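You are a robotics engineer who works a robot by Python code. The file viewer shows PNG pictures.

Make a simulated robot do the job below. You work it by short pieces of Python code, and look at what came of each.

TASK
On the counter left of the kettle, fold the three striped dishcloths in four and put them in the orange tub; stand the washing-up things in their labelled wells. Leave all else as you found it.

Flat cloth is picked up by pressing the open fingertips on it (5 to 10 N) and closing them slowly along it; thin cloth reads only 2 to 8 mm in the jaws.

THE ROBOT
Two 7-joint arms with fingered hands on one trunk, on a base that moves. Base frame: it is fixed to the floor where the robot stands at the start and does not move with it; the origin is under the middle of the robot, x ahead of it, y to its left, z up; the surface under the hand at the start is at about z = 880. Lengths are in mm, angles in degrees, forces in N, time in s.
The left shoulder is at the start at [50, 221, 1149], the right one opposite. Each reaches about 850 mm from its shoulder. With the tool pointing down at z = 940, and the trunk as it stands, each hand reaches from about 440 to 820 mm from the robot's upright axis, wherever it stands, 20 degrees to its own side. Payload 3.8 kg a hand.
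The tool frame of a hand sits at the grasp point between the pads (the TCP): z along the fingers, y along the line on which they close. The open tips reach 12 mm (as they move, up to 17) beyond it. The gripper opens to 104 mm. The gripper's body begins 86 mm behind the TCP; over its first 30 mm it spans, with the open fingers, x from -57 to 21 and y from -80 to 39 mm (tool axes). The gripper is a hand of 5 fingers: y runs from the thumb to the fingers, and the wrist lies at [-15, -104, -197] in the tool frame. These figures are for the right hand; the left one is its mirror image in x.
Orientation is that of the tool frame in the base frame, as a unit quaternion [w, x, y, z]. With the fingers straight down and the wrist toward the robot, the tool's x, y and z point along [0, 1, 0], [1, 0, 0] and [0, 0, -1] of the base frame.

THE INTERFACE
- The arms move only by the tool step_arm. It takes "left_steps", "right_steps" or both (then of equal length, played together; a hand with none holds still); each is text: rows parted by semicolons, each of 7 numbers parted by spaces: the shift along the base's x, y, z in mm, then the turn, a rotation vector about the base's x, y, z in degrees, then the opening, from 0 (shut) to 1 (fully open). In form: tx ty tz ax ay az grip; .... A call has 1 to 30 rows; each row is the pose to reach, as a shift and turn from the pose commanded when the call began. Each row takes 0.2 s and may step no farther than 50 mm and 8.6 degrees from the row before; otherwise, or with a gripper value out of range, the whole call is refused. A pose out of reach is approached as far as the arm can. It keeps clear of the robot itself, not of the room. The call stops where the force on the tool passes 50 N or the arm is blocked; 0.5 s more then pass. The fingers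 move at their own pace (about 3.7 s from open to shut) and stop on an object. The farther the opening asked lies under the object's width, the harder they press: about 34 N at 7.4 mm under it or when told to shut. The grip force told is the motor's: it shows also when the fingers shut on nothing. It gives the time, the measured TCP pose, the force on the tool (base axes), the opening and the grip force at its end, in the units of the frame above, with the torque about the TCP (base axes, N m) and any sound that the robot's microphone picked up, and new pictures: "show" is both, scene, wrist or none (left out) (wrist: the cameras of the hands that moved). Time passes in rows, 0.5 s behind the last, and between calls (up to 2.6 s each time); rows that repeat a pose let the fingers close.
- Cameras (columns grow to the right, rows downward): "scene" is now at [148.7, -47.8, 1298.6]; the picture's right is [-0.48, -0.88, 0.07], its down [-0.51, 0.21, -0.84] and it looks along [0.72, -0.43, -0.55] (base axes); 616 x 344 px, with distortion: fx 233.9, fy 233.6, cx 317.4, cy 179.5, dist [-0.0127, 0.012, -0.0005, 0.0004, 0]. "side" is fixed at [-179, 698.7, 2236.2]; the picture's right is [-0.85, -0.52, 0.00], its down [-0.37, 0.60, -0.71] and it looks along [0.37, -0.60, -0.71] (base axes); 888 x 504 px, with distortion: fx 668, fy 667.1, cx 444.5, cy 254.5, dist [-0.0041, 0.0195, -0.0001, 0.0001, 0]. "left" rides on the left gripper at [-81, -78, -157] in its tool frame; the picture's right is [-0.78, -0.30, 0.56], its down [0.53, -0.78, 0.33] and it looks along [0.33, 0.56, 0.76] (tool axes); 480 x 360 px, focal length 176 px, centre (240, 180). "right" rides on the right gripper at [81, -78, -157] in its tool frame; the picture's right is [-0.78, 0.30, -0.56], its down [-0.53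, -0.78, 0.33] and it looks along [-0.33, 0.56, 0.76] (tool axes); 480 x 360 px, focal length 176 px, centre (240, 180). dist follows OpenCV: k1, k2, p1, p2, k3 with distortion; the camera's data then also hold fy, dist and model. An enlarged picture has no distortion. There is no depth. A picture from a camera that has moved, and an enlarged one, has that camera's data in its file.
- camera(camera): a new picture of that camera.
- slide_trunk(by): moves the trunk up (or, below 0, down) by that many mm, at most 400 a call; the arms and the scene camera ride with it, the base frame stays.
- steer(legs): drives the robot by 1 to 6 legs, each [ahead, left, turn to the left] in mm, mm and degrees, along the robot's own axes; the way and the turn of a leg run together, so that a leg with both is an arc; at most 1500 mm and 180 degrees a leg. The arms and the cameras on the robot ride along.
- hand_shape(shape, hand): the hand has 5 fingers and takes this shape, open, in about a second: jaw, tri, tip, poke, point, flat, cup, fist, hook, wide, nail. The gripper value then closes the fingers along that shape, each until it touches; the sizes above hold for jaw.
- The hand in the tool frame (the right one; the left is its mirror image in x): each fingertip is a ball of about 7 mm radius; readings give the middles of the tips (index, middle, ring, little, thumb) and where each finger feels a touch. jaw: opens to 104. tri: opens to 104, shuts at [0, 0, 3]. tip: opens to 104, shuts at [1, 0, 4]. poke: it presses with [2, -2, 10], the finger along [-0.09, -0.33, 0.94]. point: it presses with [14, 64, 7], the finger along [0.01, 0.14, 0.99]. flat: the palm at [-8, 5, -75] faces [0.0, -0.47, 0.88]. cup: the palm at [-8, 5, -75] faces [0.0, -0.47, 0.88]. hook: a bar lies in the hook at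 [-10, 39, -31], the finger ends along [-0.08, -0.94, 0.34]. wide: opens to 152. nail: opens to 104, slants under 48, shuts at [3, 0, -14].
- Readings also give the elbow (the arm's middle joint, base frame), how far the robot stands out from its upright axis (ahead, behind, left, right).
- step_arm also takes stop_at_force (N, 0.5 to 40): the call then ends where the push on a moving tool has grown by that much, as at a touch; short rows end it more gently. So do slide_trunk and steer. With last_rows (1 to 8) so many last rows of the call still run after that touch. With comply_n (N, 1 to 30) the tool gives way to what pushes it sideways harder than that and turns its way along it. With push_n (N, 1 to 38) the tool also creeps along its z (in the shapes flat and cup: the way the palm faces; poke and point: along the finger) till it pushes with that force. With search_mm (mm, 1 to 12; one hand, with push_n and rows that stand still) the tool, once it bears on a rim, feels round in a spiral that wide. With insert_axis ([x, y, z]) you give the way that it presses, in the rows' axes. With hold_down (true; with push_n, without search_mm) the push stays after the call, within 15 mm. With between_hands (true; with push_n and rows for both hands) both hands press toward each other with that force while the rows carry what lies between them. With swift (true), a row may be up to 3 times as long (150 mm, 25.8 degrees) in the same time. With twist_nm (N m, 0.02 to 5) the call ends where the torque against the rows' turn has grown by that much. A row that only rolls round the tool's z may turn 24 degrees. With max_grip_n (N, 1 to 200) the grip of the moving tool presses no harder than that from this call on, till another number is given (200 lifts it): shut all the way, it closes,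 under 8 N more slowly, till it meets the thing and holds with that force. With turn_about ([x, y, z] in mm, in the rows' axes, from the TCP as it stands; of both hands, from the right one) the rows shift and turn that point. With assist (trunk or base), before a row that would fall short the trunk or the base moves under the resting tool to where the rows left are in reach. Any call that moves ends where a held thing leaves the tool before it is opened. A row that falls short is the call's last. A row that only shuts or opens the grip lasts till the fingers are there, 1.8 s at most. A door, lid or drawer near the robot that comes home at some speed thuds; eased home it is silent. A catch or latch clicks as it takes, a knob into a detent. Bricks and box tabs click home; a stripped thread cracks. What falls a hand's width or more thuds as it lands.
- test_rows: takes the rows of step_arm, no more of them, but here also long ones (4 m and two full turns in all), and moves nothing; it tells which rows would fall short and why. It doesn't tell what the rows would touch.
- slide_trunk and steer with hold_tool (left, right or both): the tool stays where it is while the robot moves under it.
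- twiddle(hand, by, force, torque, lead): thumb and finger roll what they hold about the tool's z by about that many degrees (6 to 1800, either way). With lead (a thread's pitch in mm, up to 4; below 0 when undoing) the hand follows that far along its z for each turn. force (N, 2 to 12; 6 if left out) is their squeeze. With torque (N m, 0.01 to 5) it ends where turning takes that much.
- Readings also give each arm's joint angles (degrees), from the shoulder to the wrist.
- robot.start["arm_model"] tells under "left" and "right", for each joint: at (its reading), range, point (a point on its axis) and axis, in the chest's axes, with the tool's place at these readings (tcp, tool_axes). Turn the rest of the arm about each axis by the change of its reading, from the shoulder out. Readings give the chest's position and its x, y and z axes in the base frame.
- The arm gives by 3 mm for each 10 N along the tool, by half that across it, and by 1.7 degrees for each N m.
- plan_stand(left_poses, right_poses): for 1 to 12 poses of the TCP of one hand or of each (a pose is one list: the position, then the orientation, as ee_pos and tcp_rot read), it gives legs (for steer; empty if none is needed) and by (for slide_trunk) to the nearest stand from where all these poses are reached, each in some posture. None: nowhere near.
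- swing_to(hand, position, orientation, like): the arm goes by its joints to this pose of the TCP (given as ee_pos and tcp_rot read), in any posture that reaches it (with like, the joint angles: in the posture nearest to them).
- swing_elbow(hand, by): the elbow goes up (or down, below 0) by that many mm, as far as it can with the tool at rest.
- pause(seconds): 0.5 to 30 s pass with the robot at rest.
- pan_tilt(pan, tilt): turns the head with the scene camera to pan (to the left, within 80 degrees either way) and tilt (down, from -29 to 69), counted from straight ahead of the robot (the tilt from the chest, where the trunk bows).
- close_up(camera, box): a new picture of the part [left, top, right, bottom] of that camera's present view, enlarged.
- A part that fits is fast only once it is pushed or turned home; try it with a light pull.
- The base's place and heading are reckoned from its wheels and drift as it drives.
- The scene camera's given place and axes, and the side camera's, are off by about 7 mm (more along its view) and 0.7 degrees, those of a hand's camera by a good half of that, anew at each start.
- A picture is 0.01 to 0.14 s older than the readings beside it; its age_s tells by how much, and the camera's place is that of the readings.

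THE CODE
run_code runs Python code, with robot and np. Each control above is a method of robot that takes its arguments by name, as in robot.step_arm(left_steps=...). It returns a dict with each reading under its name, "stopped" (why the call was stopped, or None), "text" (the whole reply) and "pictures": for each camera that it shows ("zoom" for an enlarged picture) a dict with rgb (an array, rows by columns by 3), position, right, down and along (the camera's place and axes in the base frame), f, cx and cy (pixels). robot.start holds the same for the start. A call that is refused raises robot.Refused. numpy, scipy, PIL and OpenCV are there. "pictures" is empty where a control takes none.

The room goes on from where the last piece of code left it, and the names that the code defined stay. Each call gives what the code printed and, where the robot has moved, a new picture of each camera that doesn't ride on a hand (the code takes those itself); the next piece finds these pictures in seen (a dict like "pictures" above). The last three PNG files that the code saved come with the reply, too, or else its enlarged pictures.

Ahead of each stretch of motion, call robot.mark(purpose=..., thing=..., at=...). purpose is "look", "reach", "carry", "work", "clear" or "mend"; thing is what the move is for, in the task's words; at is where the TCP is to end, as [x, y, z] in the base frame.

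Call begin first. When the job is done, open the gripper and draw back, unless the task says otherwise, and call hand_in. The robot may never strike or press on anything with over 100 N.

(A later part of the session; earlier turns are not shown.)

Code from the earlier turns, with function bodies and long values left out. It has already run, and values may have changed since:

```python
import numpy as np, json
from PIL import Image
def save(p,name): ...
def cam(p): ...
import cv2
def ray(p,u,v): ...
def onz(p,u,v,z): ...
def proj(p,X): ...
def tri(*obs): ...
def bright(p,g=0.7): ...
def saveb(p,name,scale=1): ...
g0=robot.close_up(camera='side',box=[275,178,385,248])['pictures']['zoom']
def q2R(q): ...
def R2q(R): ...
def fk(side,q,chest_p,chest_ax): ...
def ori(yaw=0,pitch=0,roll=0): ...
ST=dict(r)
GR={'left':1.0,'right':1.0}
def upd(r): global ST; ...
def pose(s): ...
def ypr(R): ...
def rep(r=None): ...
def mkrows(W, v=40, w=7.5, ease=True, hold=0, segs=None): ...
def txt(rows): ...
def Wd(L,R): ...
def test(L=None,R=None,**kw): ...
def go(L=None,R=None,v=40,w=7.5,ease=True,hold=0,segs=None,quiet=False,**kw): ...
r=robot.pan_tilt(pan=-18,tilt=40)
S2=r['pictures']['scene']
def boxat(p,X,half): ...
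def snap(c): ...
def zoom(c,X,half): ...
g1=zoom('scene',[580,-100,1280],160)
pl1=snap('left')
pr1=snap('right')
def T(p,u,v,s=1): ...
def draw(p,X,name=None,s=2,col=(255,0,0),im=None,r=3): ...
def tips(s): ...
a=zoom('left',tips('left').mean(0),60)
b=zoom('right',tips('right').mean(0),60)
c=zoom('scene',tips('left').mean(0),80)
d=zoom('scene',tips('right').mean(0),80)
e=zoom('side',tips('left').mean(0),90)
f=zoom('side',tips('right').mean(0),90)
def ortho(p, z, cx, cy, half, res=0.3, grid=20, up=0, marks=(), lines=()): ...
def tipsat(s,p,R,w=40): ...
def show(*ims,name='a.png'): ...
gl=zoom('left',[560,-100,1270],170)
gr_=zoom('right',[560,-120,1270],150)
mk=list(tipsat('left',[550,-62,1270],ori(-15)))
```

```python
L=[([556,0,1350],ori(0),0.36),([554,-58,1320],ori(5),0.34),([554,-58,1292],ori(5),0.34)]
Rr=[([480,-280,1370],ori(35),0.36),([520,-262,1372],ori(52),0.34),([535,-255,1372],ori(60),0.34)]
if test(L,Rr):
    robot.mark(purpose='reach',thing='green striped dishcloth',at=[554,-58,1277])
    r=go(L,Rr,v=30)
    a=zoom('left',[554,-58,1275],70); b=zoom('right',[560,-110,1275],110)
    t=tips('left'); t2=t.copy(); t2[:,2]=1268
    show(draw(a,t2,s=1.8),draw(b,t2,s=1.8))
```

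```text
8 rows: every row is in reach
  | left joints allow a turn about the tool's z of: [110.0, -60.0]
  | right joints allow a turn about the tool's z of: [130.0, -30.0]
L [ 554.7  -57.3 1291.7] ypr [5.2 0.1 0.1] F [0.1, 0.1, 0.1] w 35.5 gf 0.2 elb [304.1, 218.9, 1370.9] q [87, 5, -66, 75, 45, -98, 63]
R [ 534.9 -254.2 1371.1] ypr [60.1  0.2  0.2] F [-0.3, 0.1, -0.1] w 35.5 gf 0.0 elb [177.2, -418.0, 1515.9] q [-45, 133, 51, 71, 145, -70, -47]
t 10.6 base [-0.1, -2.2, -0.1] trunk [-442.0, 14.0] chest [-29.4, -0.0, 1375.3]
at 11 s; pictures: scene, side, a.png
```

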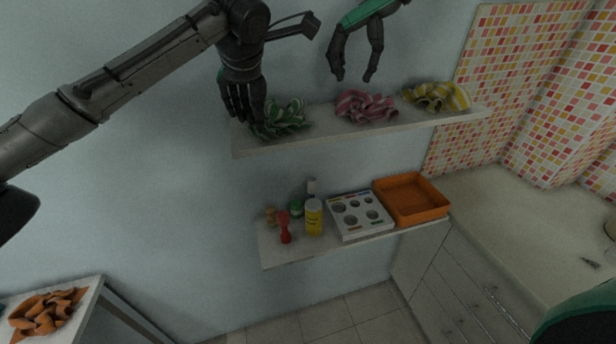

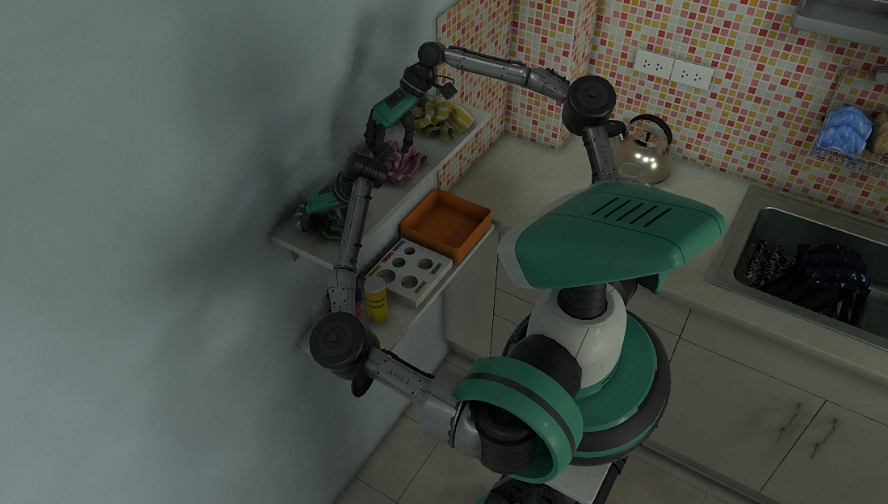

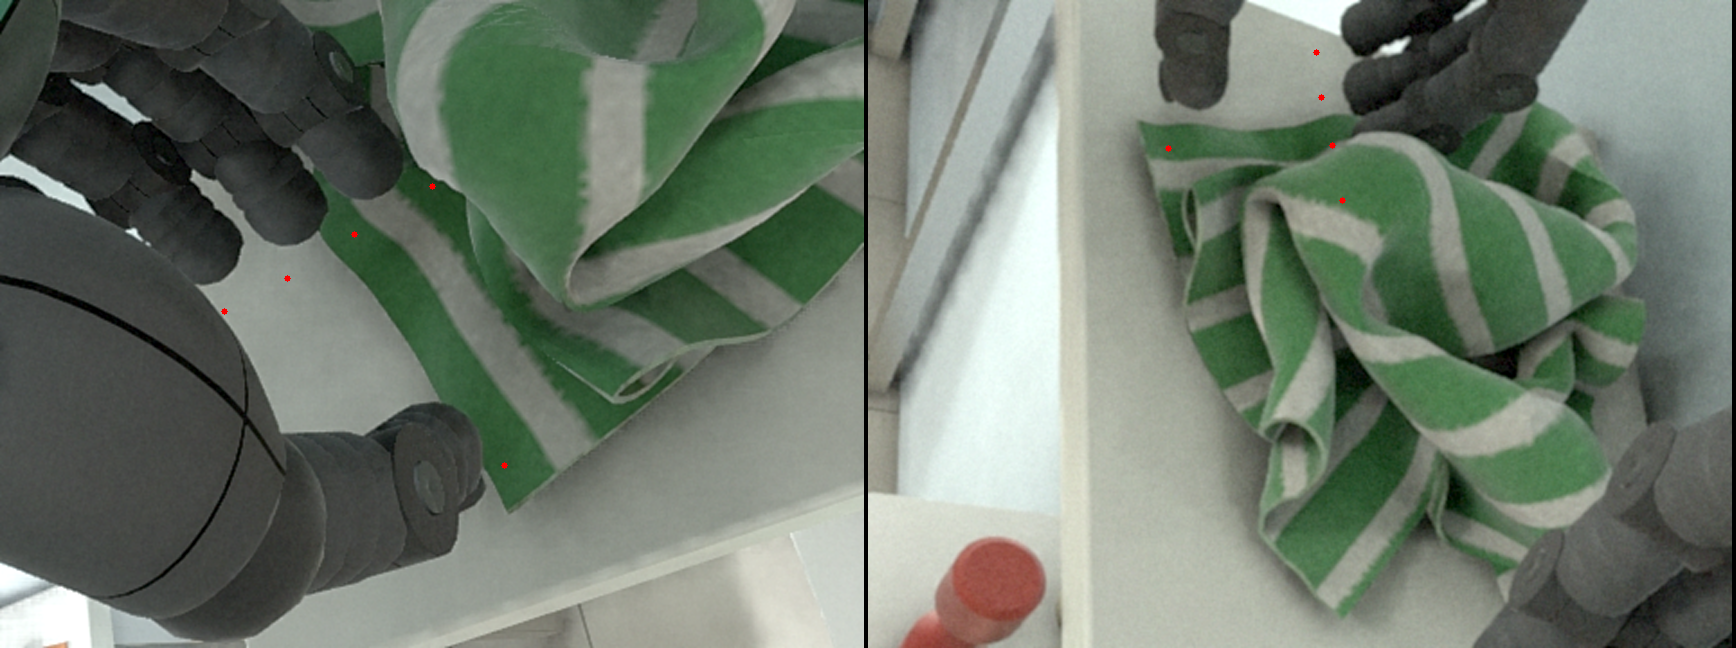

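```python
robot.mark(purpose='work',thing='green striped dishcloth',at=[554,-58,1275])
g=GR['left']
r=robot.step_arm(left_steps='; '.join(['0 -1 -9 0 0 0 %.3f'%g]*6),push_n=7); rep(r)
print(r['text'])
```

```text
| left_mean force: [0.15, 0.05, 1.85]
  | right_mean force: [-0.28, 0.14, -0.15]
  | left joints allow a turn about the tool's z of: [110.0, -60.0]
L [ 553.8  -58.1 1269.9] ypr [ 5.2  0.2 -0.1] F [1.0, 0.3, 7.6] w 35.8 gf 0.0 elb [303.1, 222.9, 1358.0] q [84, 6, -67, 76, 43, -96, 64]
R [ 533.7 -254.3 1371.8] ypr [60.1  0.3  0.2] F [-0.3, -0.1, 0.1] w 35.5 gf 0.0 elb [177.2, -418.0, 1515.9] q [-45, 133, 51, 71, 145, -70, -47]
t 12.1 base [-0.1, -2.2, -0.1] trunk [-442.0, 14.0] chest [-30.4, -0.0, 1375.3]
time: 12.1
left_ee_pos: [553.8, -58.1, 1269.9]
left_tcp_rot: [0.002, 0.674, 0.738, 0.001]
left_contact_force: [1.0, 0.3, 7.6]
left_mean force: [0.15, 0.05, 1.85]
left_ft_torque: [0.0, 0.05, 0.0]
left_gripper_width: 35.8
left_gripper_force: 0.0
left_shape: jaw
left_fingertips: [[-6.8, 24.9, 3.7], [11.1, 25.2, 4.7], [27.4, 25.0, 0.0], [43.0, 26.3, -12.6], [-0.8, -24.3, 3.2]]
left_joint angles: [84.3, 5.6, -66.8, 76.4, 43.1, -96.2, 64.3]
left_elbow: [303.1, 222.9, 1358.0]
right_ee_pos: [533.7, -254.3, 1371.8]
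right_tcp_rot: [-0.001, 0.258, 0.966, 0.003]
right_contact_force: [-0.3, -0.1, 0.1]
right_mean force: [-0.28, 0.14, -0.15]
right_ft_torque: [0.0, -0.03, -0.01]
right_gripper_width: 35.5
right_gripper_force: 0.0
right_shape: jaw
right_fingertips: [[6.7, 25.5, 4.3], [-11.2, 24.8, 4.2], [-26.5, 25.3, 0.3], [-43.0, 26.6, -11.2], [-0.3, -26.5, 3.1]]
right_joint angles: [-44.9, 133.4, 51.2, 71.3, 145.2, -70.3, -47.2]
right_elbow: [177.2, -418.0, 1515.9]
left joints allow a turn about the tool's z of: [110.0, -60.0]
trunk travel left (down, up): [-442.0, 14.0]
robot x, y, heading: [-0.1, -2.2, -0.1]
stands out: [620.0, 320.0, 300.0, 490.0]
chest position: [-30.4, -0.0, 1375.3]
chest axes: [[1.0, 0.0, -0.0001], [0.0, 1.0, 0.0], [0.0001, 0.0, 1.0]]
head pan, tilt: [-18.0, 40.0]
at 12 s; pictures: scene, side
```

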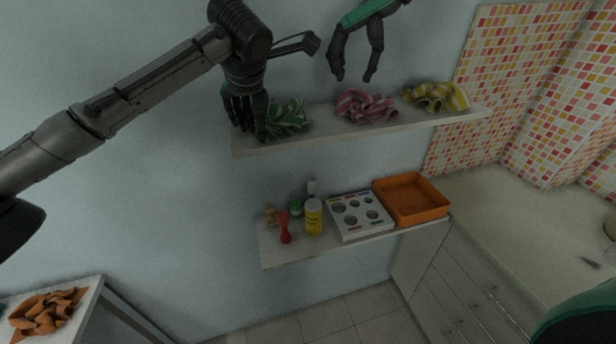

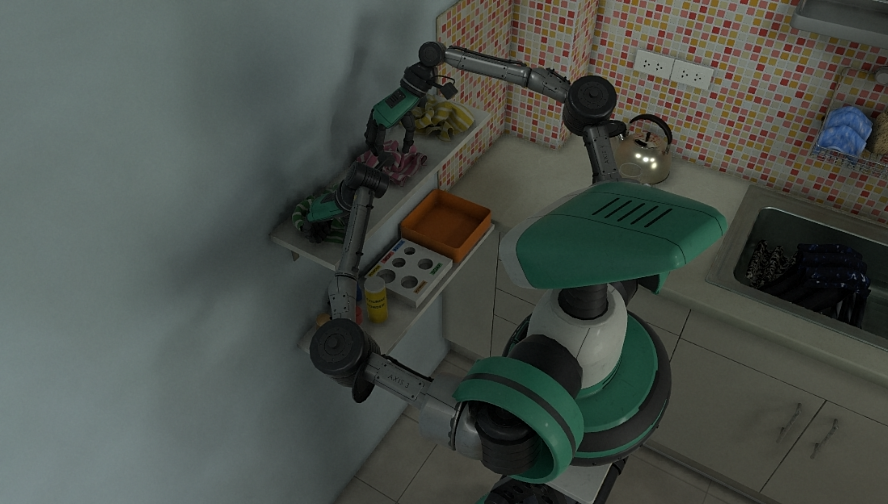

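```python
a0=zoom('left',[554,-58,1270],65)
gs=list(np.linspace(GR['left'],0,7)[1:])+[0]
r=robot.step_arm(left_steps='; '.join('0 0 0 0 0 0 %.3f'%g for g in gs),push_n=7); GR['left']=0.; rep(r)
print(r['left_fingertips'])
a=zoom('left',[554,-58,1270],65); b=zoom('right',[560,-100,1275],90); c=zoom('scene',[560,-90,1275],110)
show(draw(a0,tips('left'),s=1.8),draw(a,tips('left'),s=1.8))
show(draw(b,tips('left'),s=1.6),draw(c,tips('left'),s=1.6),name='b.png')
```

```text
| left_mean force: [0.58, 0.25, 6.66]
  | right_mean force: [0.05, 0.13, -0.12]
  | left joints allow a turn about the tool's z of: [110.0, -60.0]
L [ 553.5  -58.6 1269.2] ypr [ 5.1  0.4 -0.1] F [-2.0, 0.9, 8.5] w 5.1 gf 34.0 elb [302.9, 222.9, 1357.1] q [84, 6, -67, 77, 43, -96, 64]
R [ 533.4 -254.7 1372. ] ypr [60.1  0.3  0.2] F [0.2, 0.2, 0.0] w 35.5 gf 0.0 elb [177.2, -418.0, 1515.9] q [-45, 133, 51, 71, 145, -70, -47]
t 14.8 base [-0.1, -2.2, -0.1] trunk [-442.0, 14.0] chest [-30.7, -0.1, 1375.2]
[[-4.1, 10.2, 2.2], [11.2, 7.6, 1.3], [27.2, 6.7, 0.6], [43.4, 8.0, -11.8], [1.0, -0.1, -0.2]]
at 15 s; pictures: scene, side, a.png, b.png
```

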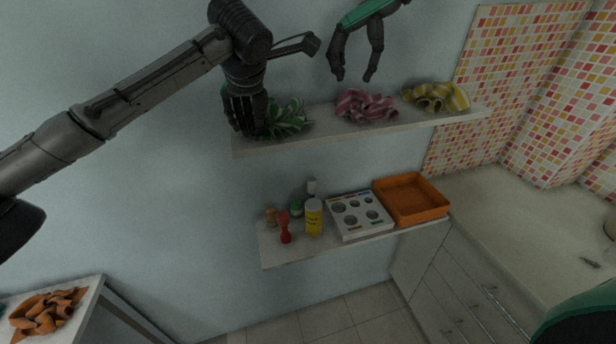

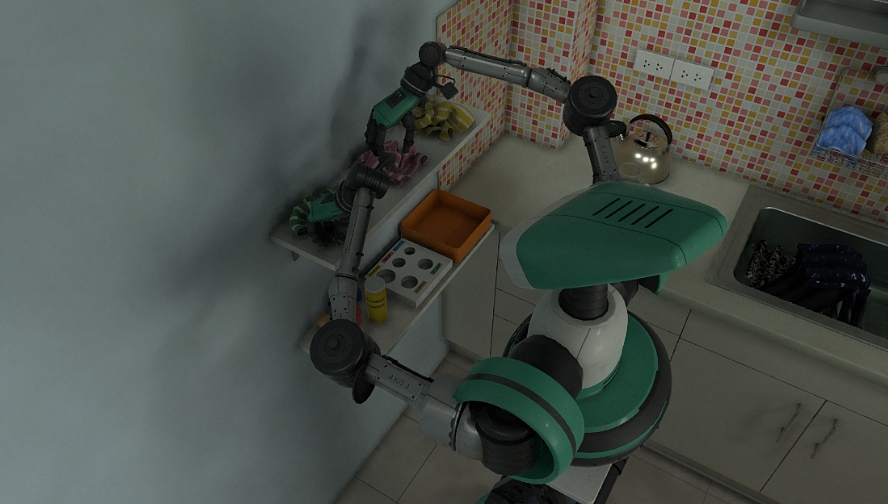

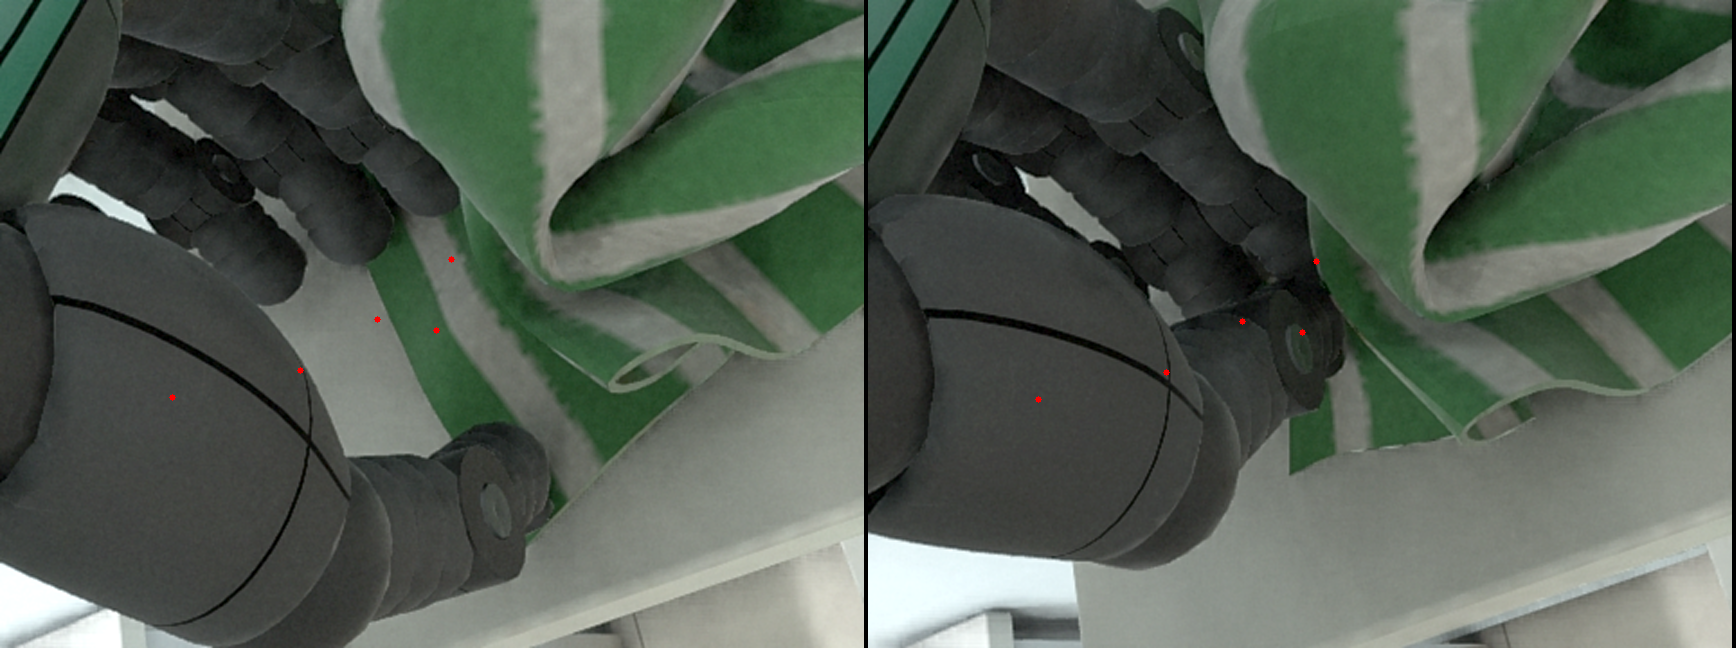

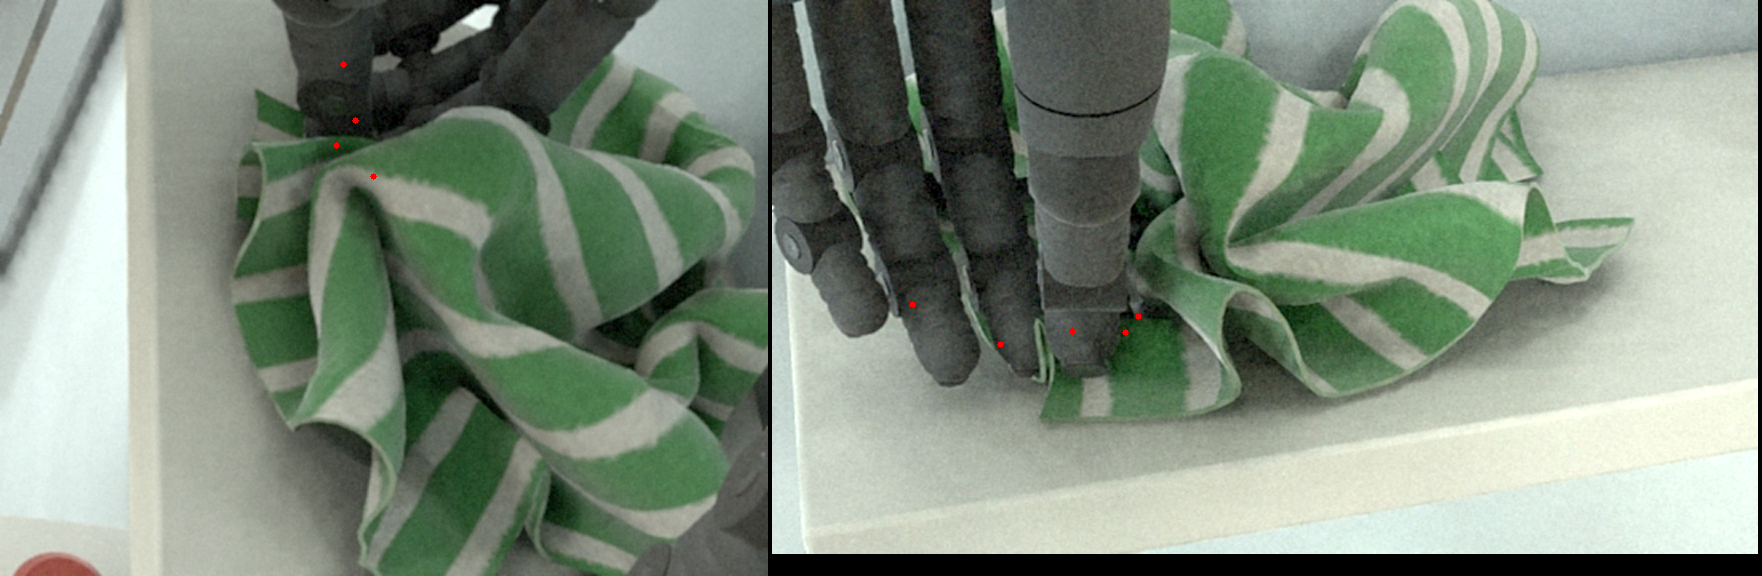

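```python
L=[([552,-54,1290],ori(3),0),([545,-15,1315],ori(-5),0),([535,35,1325],ori(-12),0)]
Rr=[([540,-248,1368],ori(60),0.34),([550,-215,1355],ori(58),0.34),([556,-195,1340],ori(55),0.34)]
if test(L,Rr):
    robot.mark(purpose='work',thing='green striped dishcloth',at=[535,35,1325])
    r=go(L,Rr,v=20)
    b=zoom('right',[565,-150,1275],90); c=zoom('scene',[560,-70,1290],160); a=zoom('left',[560,-70,1290],160)
    saveb(b,'a.png',2); saveb(c,'b.png',2); saveb(a,'c.png',2)
```

```text
5 rows: every row is in reach
  | left joints allow a turn about the tool's z of: [110.0, -100.0]
  | right joints allow a turn about the tool's z of: [100.0, -30.0]
L [ 535.6   35.  1321.3] ypr [-11.9  -0.4   0. ] F [-0.4, -0.1, 0.1] w 2.2 gf 34.3 elb [288.2, 314.1, 1354.9] q [83, 23, -56, 91, 55, -96, 43]
R [ 557.6 -195.1 1339.9] ypr [54.8 -0.1  0.1] F [-0.2, 0.1, 0.0] w 35.5 gf 0.0 elb [199.9, -396.1, 1513.0] q [-49, 139, 53, 74, 141, -61, -36]
t 17.7 base [-0.1, -2.2, -0.1] trunk [-442.0, 14.0] chest [-29.5, 0.1, 1372.4]
at 18 s; pictures: scene, side, a.png, b.png, c.png
```

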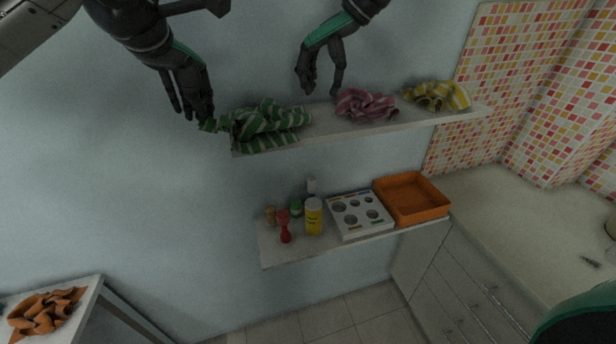

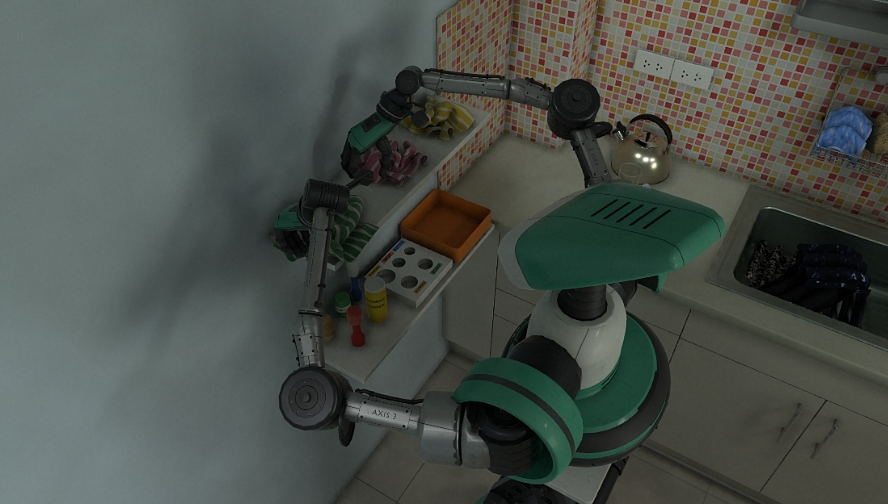

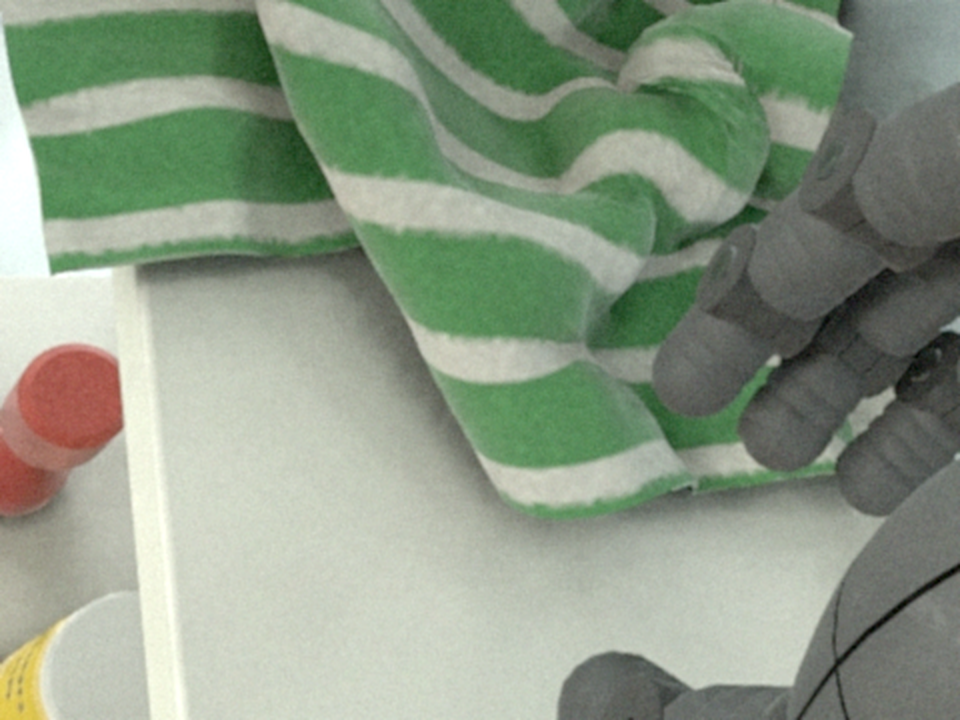

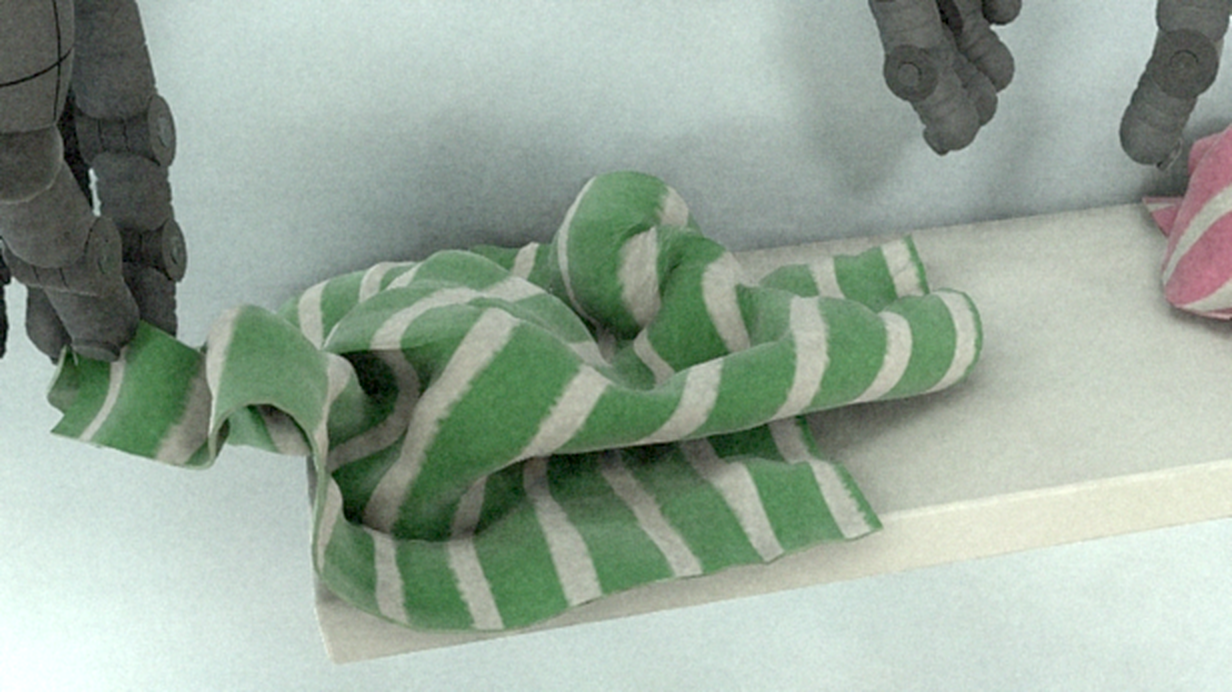

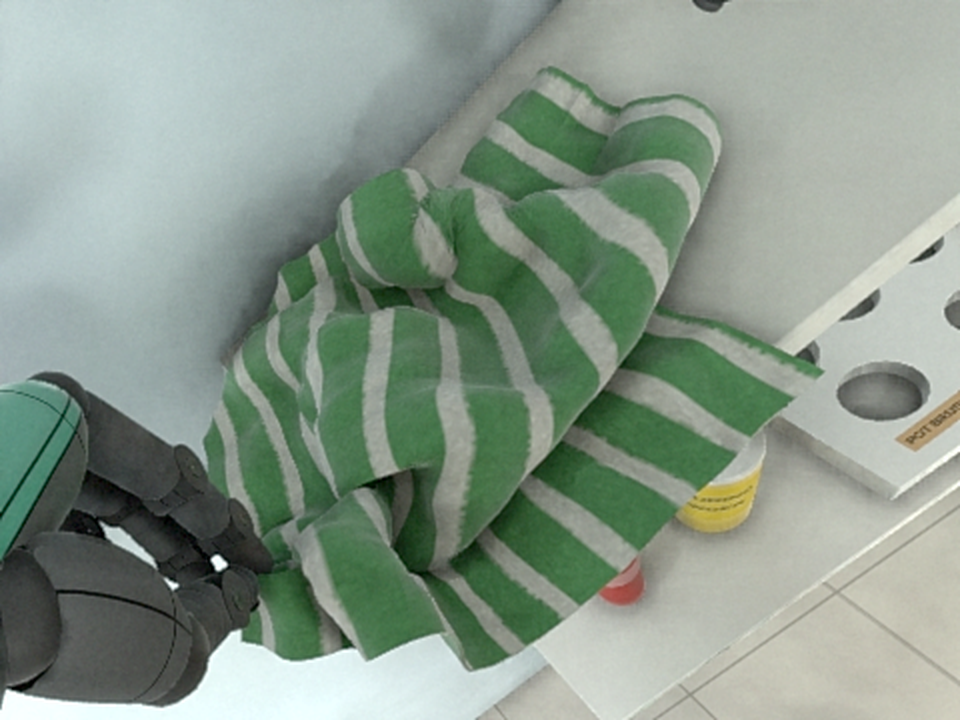

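```python
print('B',tri(T(b,50,273,2),T(c,884,527,2),T(a,824,373,2)), tri(T(b,50,273,2),T(a,824,373,2)))
print('A',tri(T(c,51,432,2),T(a,241,641,2)))
b2=zoom('right',[530,-90,1260],130)
mk=list(tipsat('right',[527,-96,1270],ori(55),w=35))
show(ortho(a,1261,550,-80,110,marks=mk),ortho(b2,1261,550,-80,110,marks=mk))
d=zoom('left',pose('left')[0],50); e=zoom('scene',pose('left')[0],55)
show(draw(d,tips('left'),s=1.7),draw(e,tips('left'),s=1.7),name='b.png')
```

```text
B (array([ 495.4, -127. , 1263.6]), [1.0, 3.1, 2.3]) (array([ 494.9, -128.6, 1265.4]), [0.3, 0.3])
A (array([ 540.6,   59.1, 1295.4]), [5.2, 5.2])
at 19 s; pictures: a.png, b.png
```

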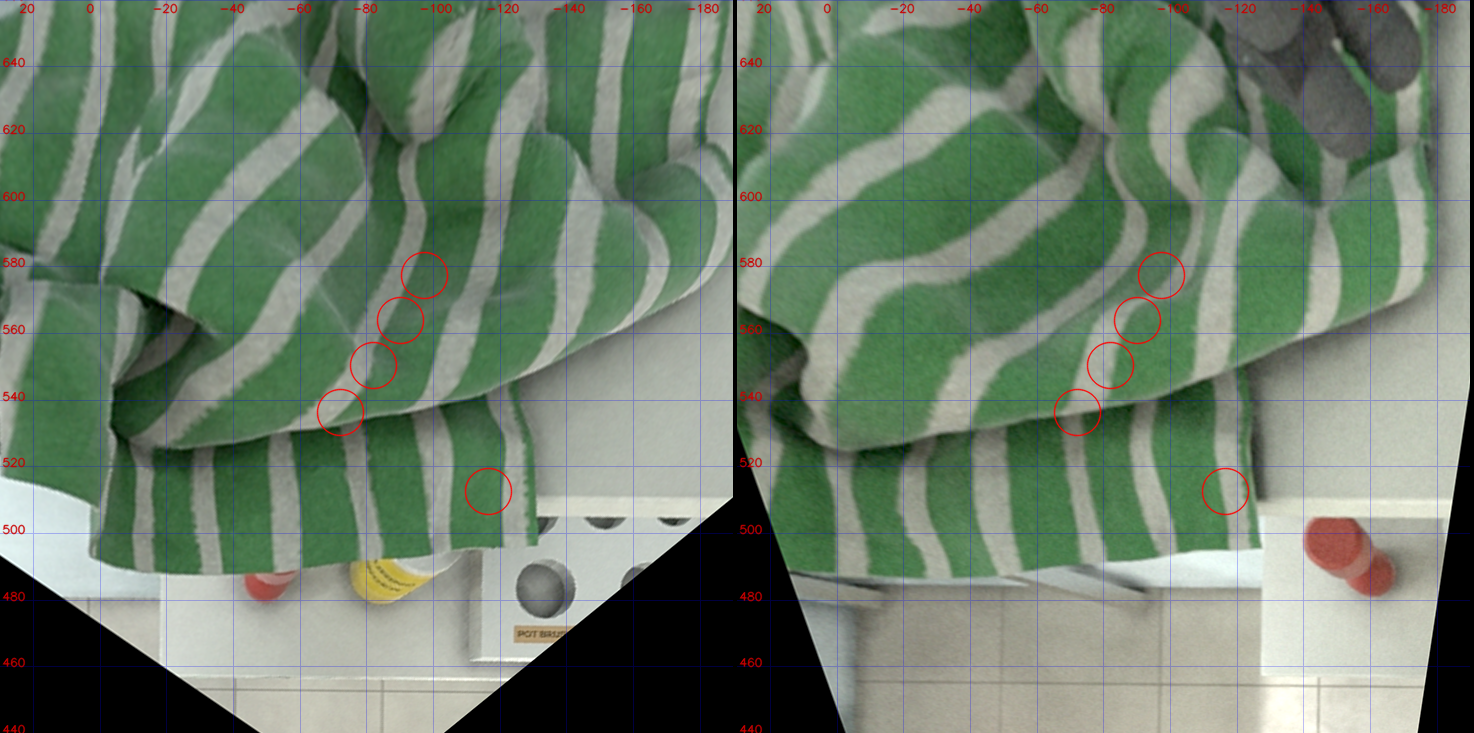

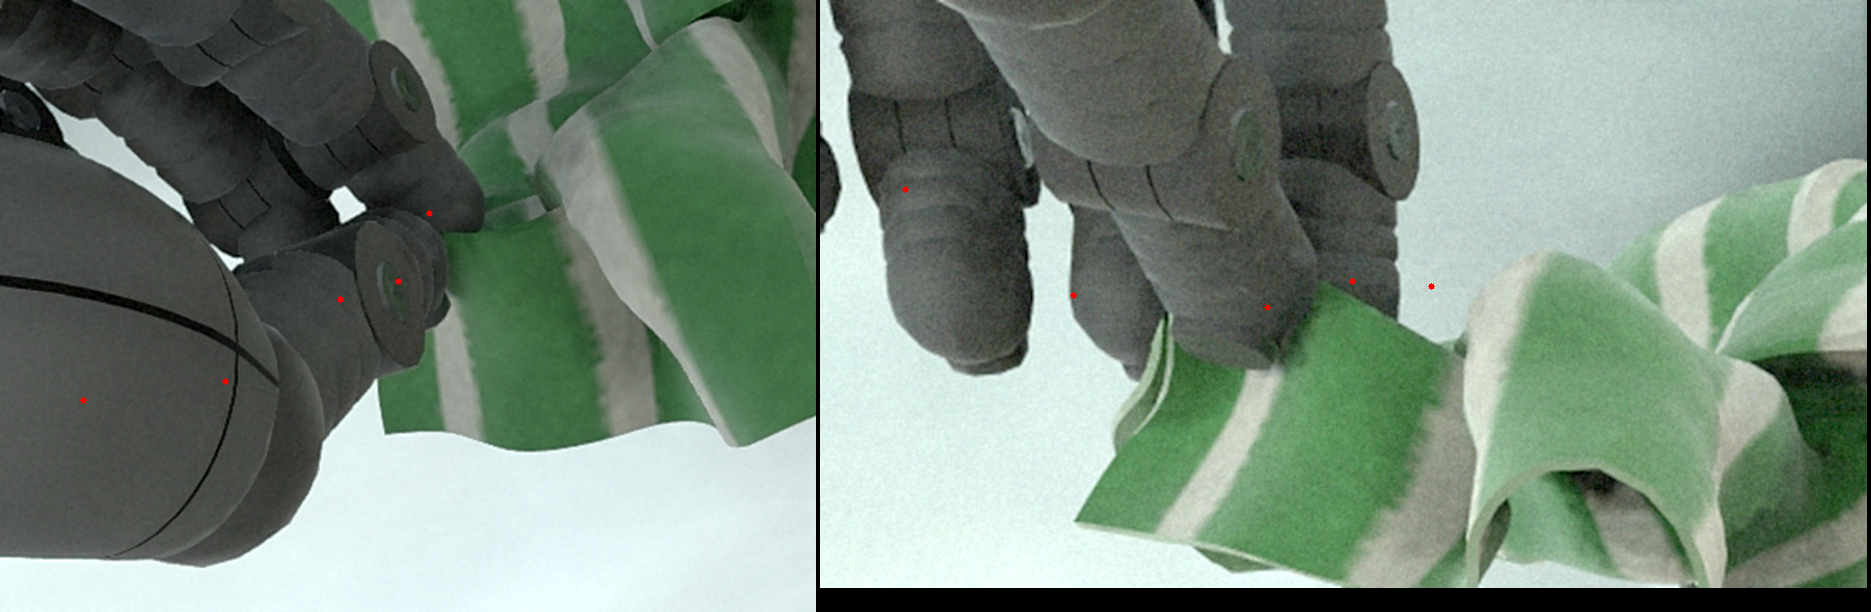

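```python
for yw in (90,82):
    Rr=[([520,-150,1335],ori(70,0),0.31),([497,-106,1300],ori(yw,2),0.31),([500,-104,1281],ori(yw,2),0.31),([516,-104,1277],ori(yw,2),0.31)]
    test(None,Rr,v=25)
# fold edge height
print(tri(T(c,700,437,2),T(a,612,385,2)))
```

```text
9 rows: every row is in reach
8 rows: every row is in reach
(array([ 527. ,  -87.4, 1279.6]), [2.7, 2.7])
at 19 s; pictures: scene, side
```

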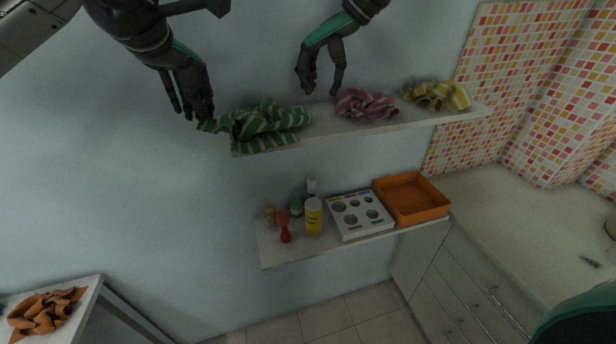

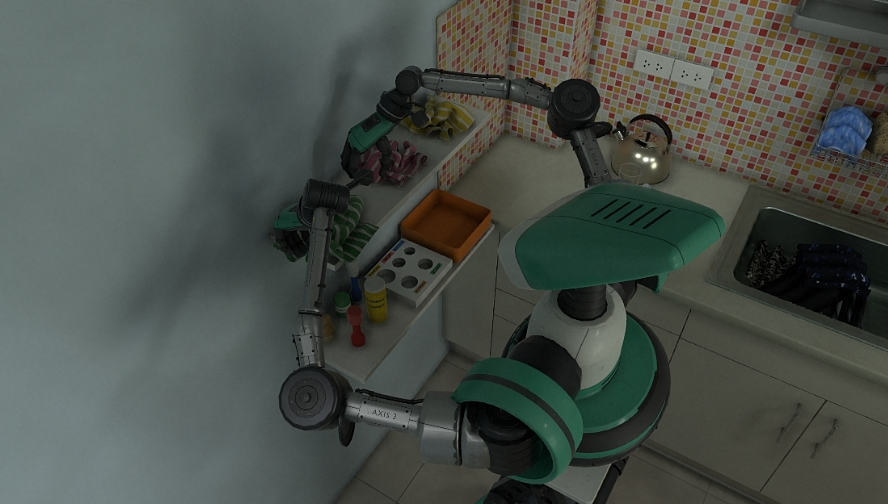

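```python
yw=90
Rr=[([520,-150,1335],ori(72,0),0.31),([497,-106,1300],ori(yw,2),0.31),([500,-104,1283],ori(yw,2),0.31),([516,-104,1279],ori(yw,2),0.31)]
robot.mark(purpose='reach',thing='green striped dishcloth',at=[516,-104,1271])
r=go(None,Rr,v=25)
b=zoom('right',[516,-104,1265],65); a=zoom('left',[516,-104,1270],80); c=zoom('scene',[516,-104,1275],80)
t=tips('right'); t2=t.copy(); t2[:,2]=1260
show(draw(b,t2,s=1.8),draw(a,t,s=1.8)); saveb(c,'b.png',1.6)
```

```text
| right joints allow a turn about the tool's z of: [120.0, -10.0]
L [ 535.1   35.2 1320.8] ypr [-11.9  -0.4   0. ] F [0.0, 0.1, -0.2] w 1.9 gf 33.7 elb [288.2, 314.1, 1354.9] q [83, 23, -56, 92, 55, -96, 43]
R [ 515.7 -103.4 1279. ] ypr [89.9  1.8 -0.1] F [0.0, 0.1, 0.1] w 32.3 gf 0.0 elb [239.9, -371.1, 1476.9] q [-63, 144, 64, 75, 148, -68, -65]
t 21.4 base [-0.1, -2.2, -0.1] trunk [-442.0, 14.0] chest [-29.5, 0.2, 1372.4]
at 22 s; pictures: scene, side, a.png, b.png
```

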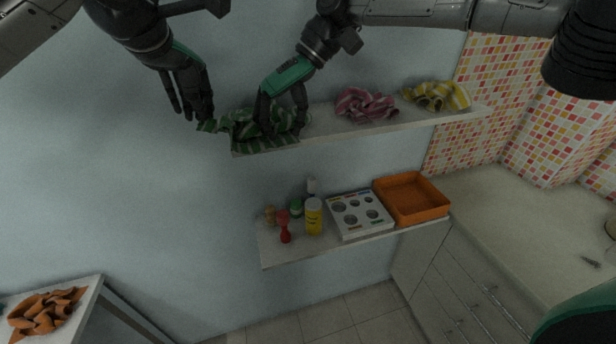

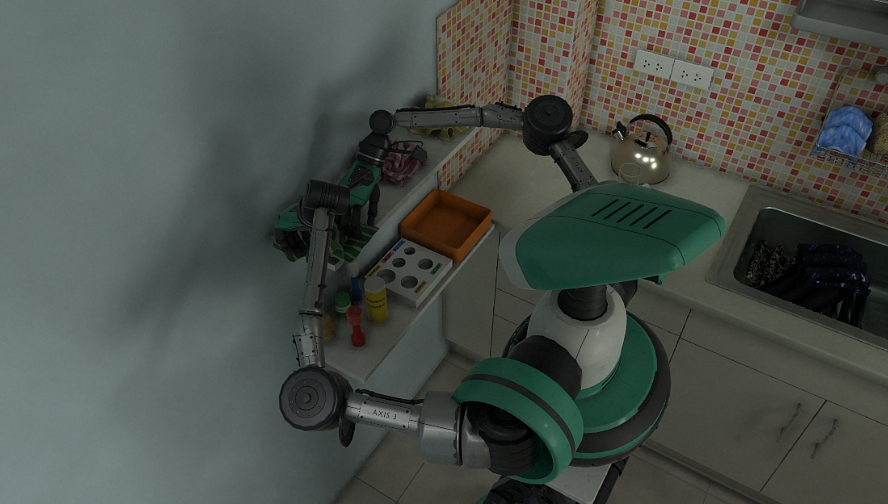

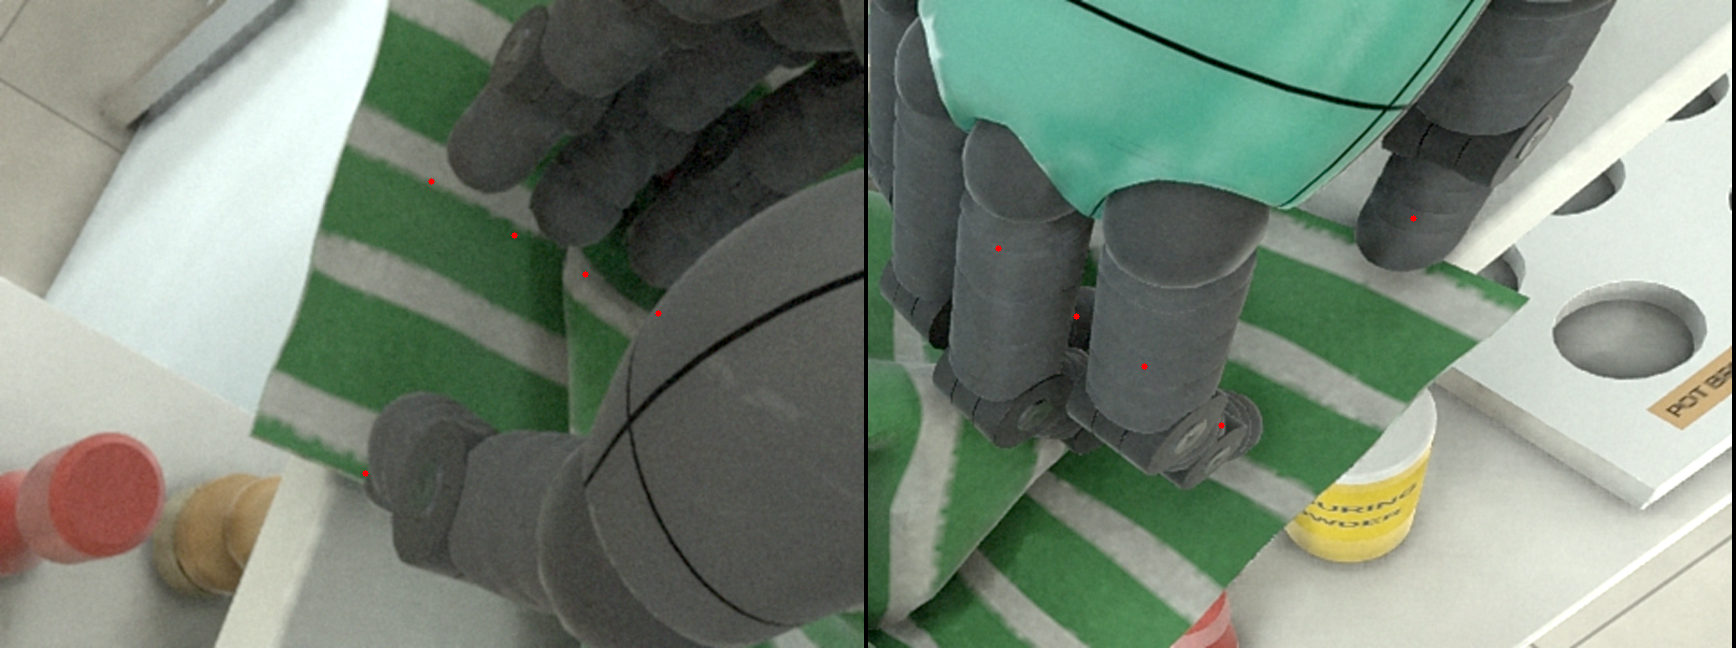

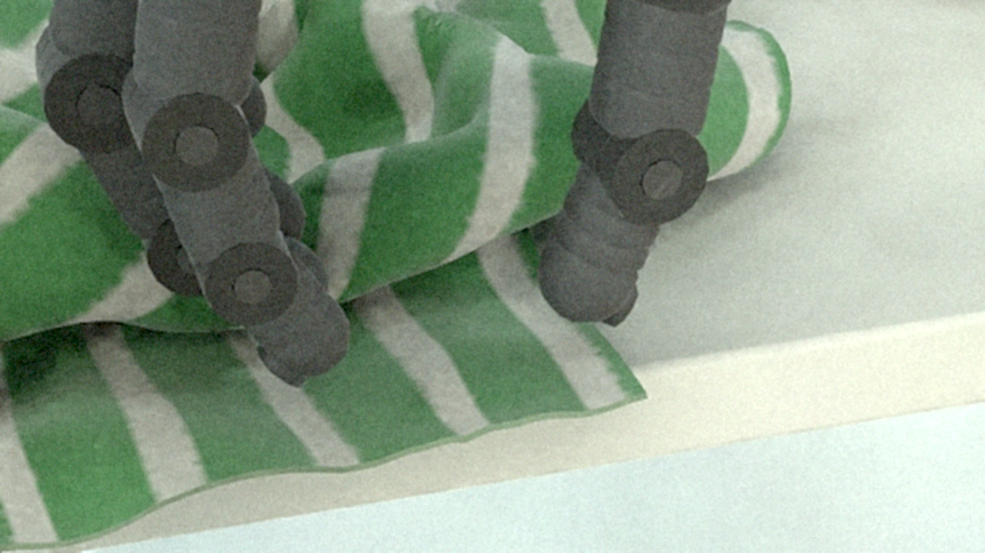

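```python
def pinch(s,d=(0,0,-6),F=7,npress=4,nclose=6):
    g=GR[s]; gs=[g]*npress+list(np.linspace(g,0,nclose+1)[1:])+[0]
    r=robot.step_arm(**{s+'_steps':'; '.join('%.1f %.1f %.1f 0 0 0 %.3f'%(*d,x) for x in gs)},push_n=F); GR[s]=0.; rep(r)
    print(r[s+'_fingertips'],r[s+'_ft_torque'])
    return r
robot.mark(purpose='work',thing='green striped dishcloth',at=[516,-100,1270])
r=pinch('right',(0,4,-6))
b=zoom('right',[516,-104,1265],65); a=zoom('left',[516,-104,1270],80); c=zoom('scene',[516,-104,1275],80)
t=tips('right')
show(draw(b,t,s=1.8),draw(a,t,s=1.8)); saveb(c,'b.png',1.6)
```

```text
STOPPED: stopped in row 11 (right hand): the held thing left the tool; the commanded pose is now the measured one
  | left_mean force: [0.02, 0.04, -0.16]
  | right_mean force: [-0.34, 0.2, 6.17]
  | right joints allow a turn about the tool's z of: [110.0, 0.0]
  | stopped in row 11 (right hand): the held thing left the tool; the commanded pose is now the measured one
L [ 534.4   34.9 1321.2] ypr [-11.9  -0.4   0. ] F [-0.1, 0.2, 0.0] w 1.9 gf 34.1 elb [288.2, 314.1, 1354.9] q [83, 23, -56, 92, 55, -96, 43]
R [ 513.7  -97.8 1270.8] ypr [90.5  2.3 -0.4] F [-0.9, 1.1, 5.6] w 0.0 gf 0.0 elb [242.2, -371.2, 1473.1] q [-64, 144, 64, 76, 148, -66, -65]
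t 26.4 base [-0.0, -2.2, -0.1] trunk [-442.0, 14.0] chest [-30.3, -0.1, 1372.2]
[[6.7, 9.4, 5.8], [-10.3, 5.6, 3.9], [-27.3, 1.1, 0.3], [-43.3, 1.8, -11.5], [-1.1, 3.4, 0.7]] [0.07, -0.07, 0.0]
at 27 s; pictures: scene, side, a.png, b.png
```

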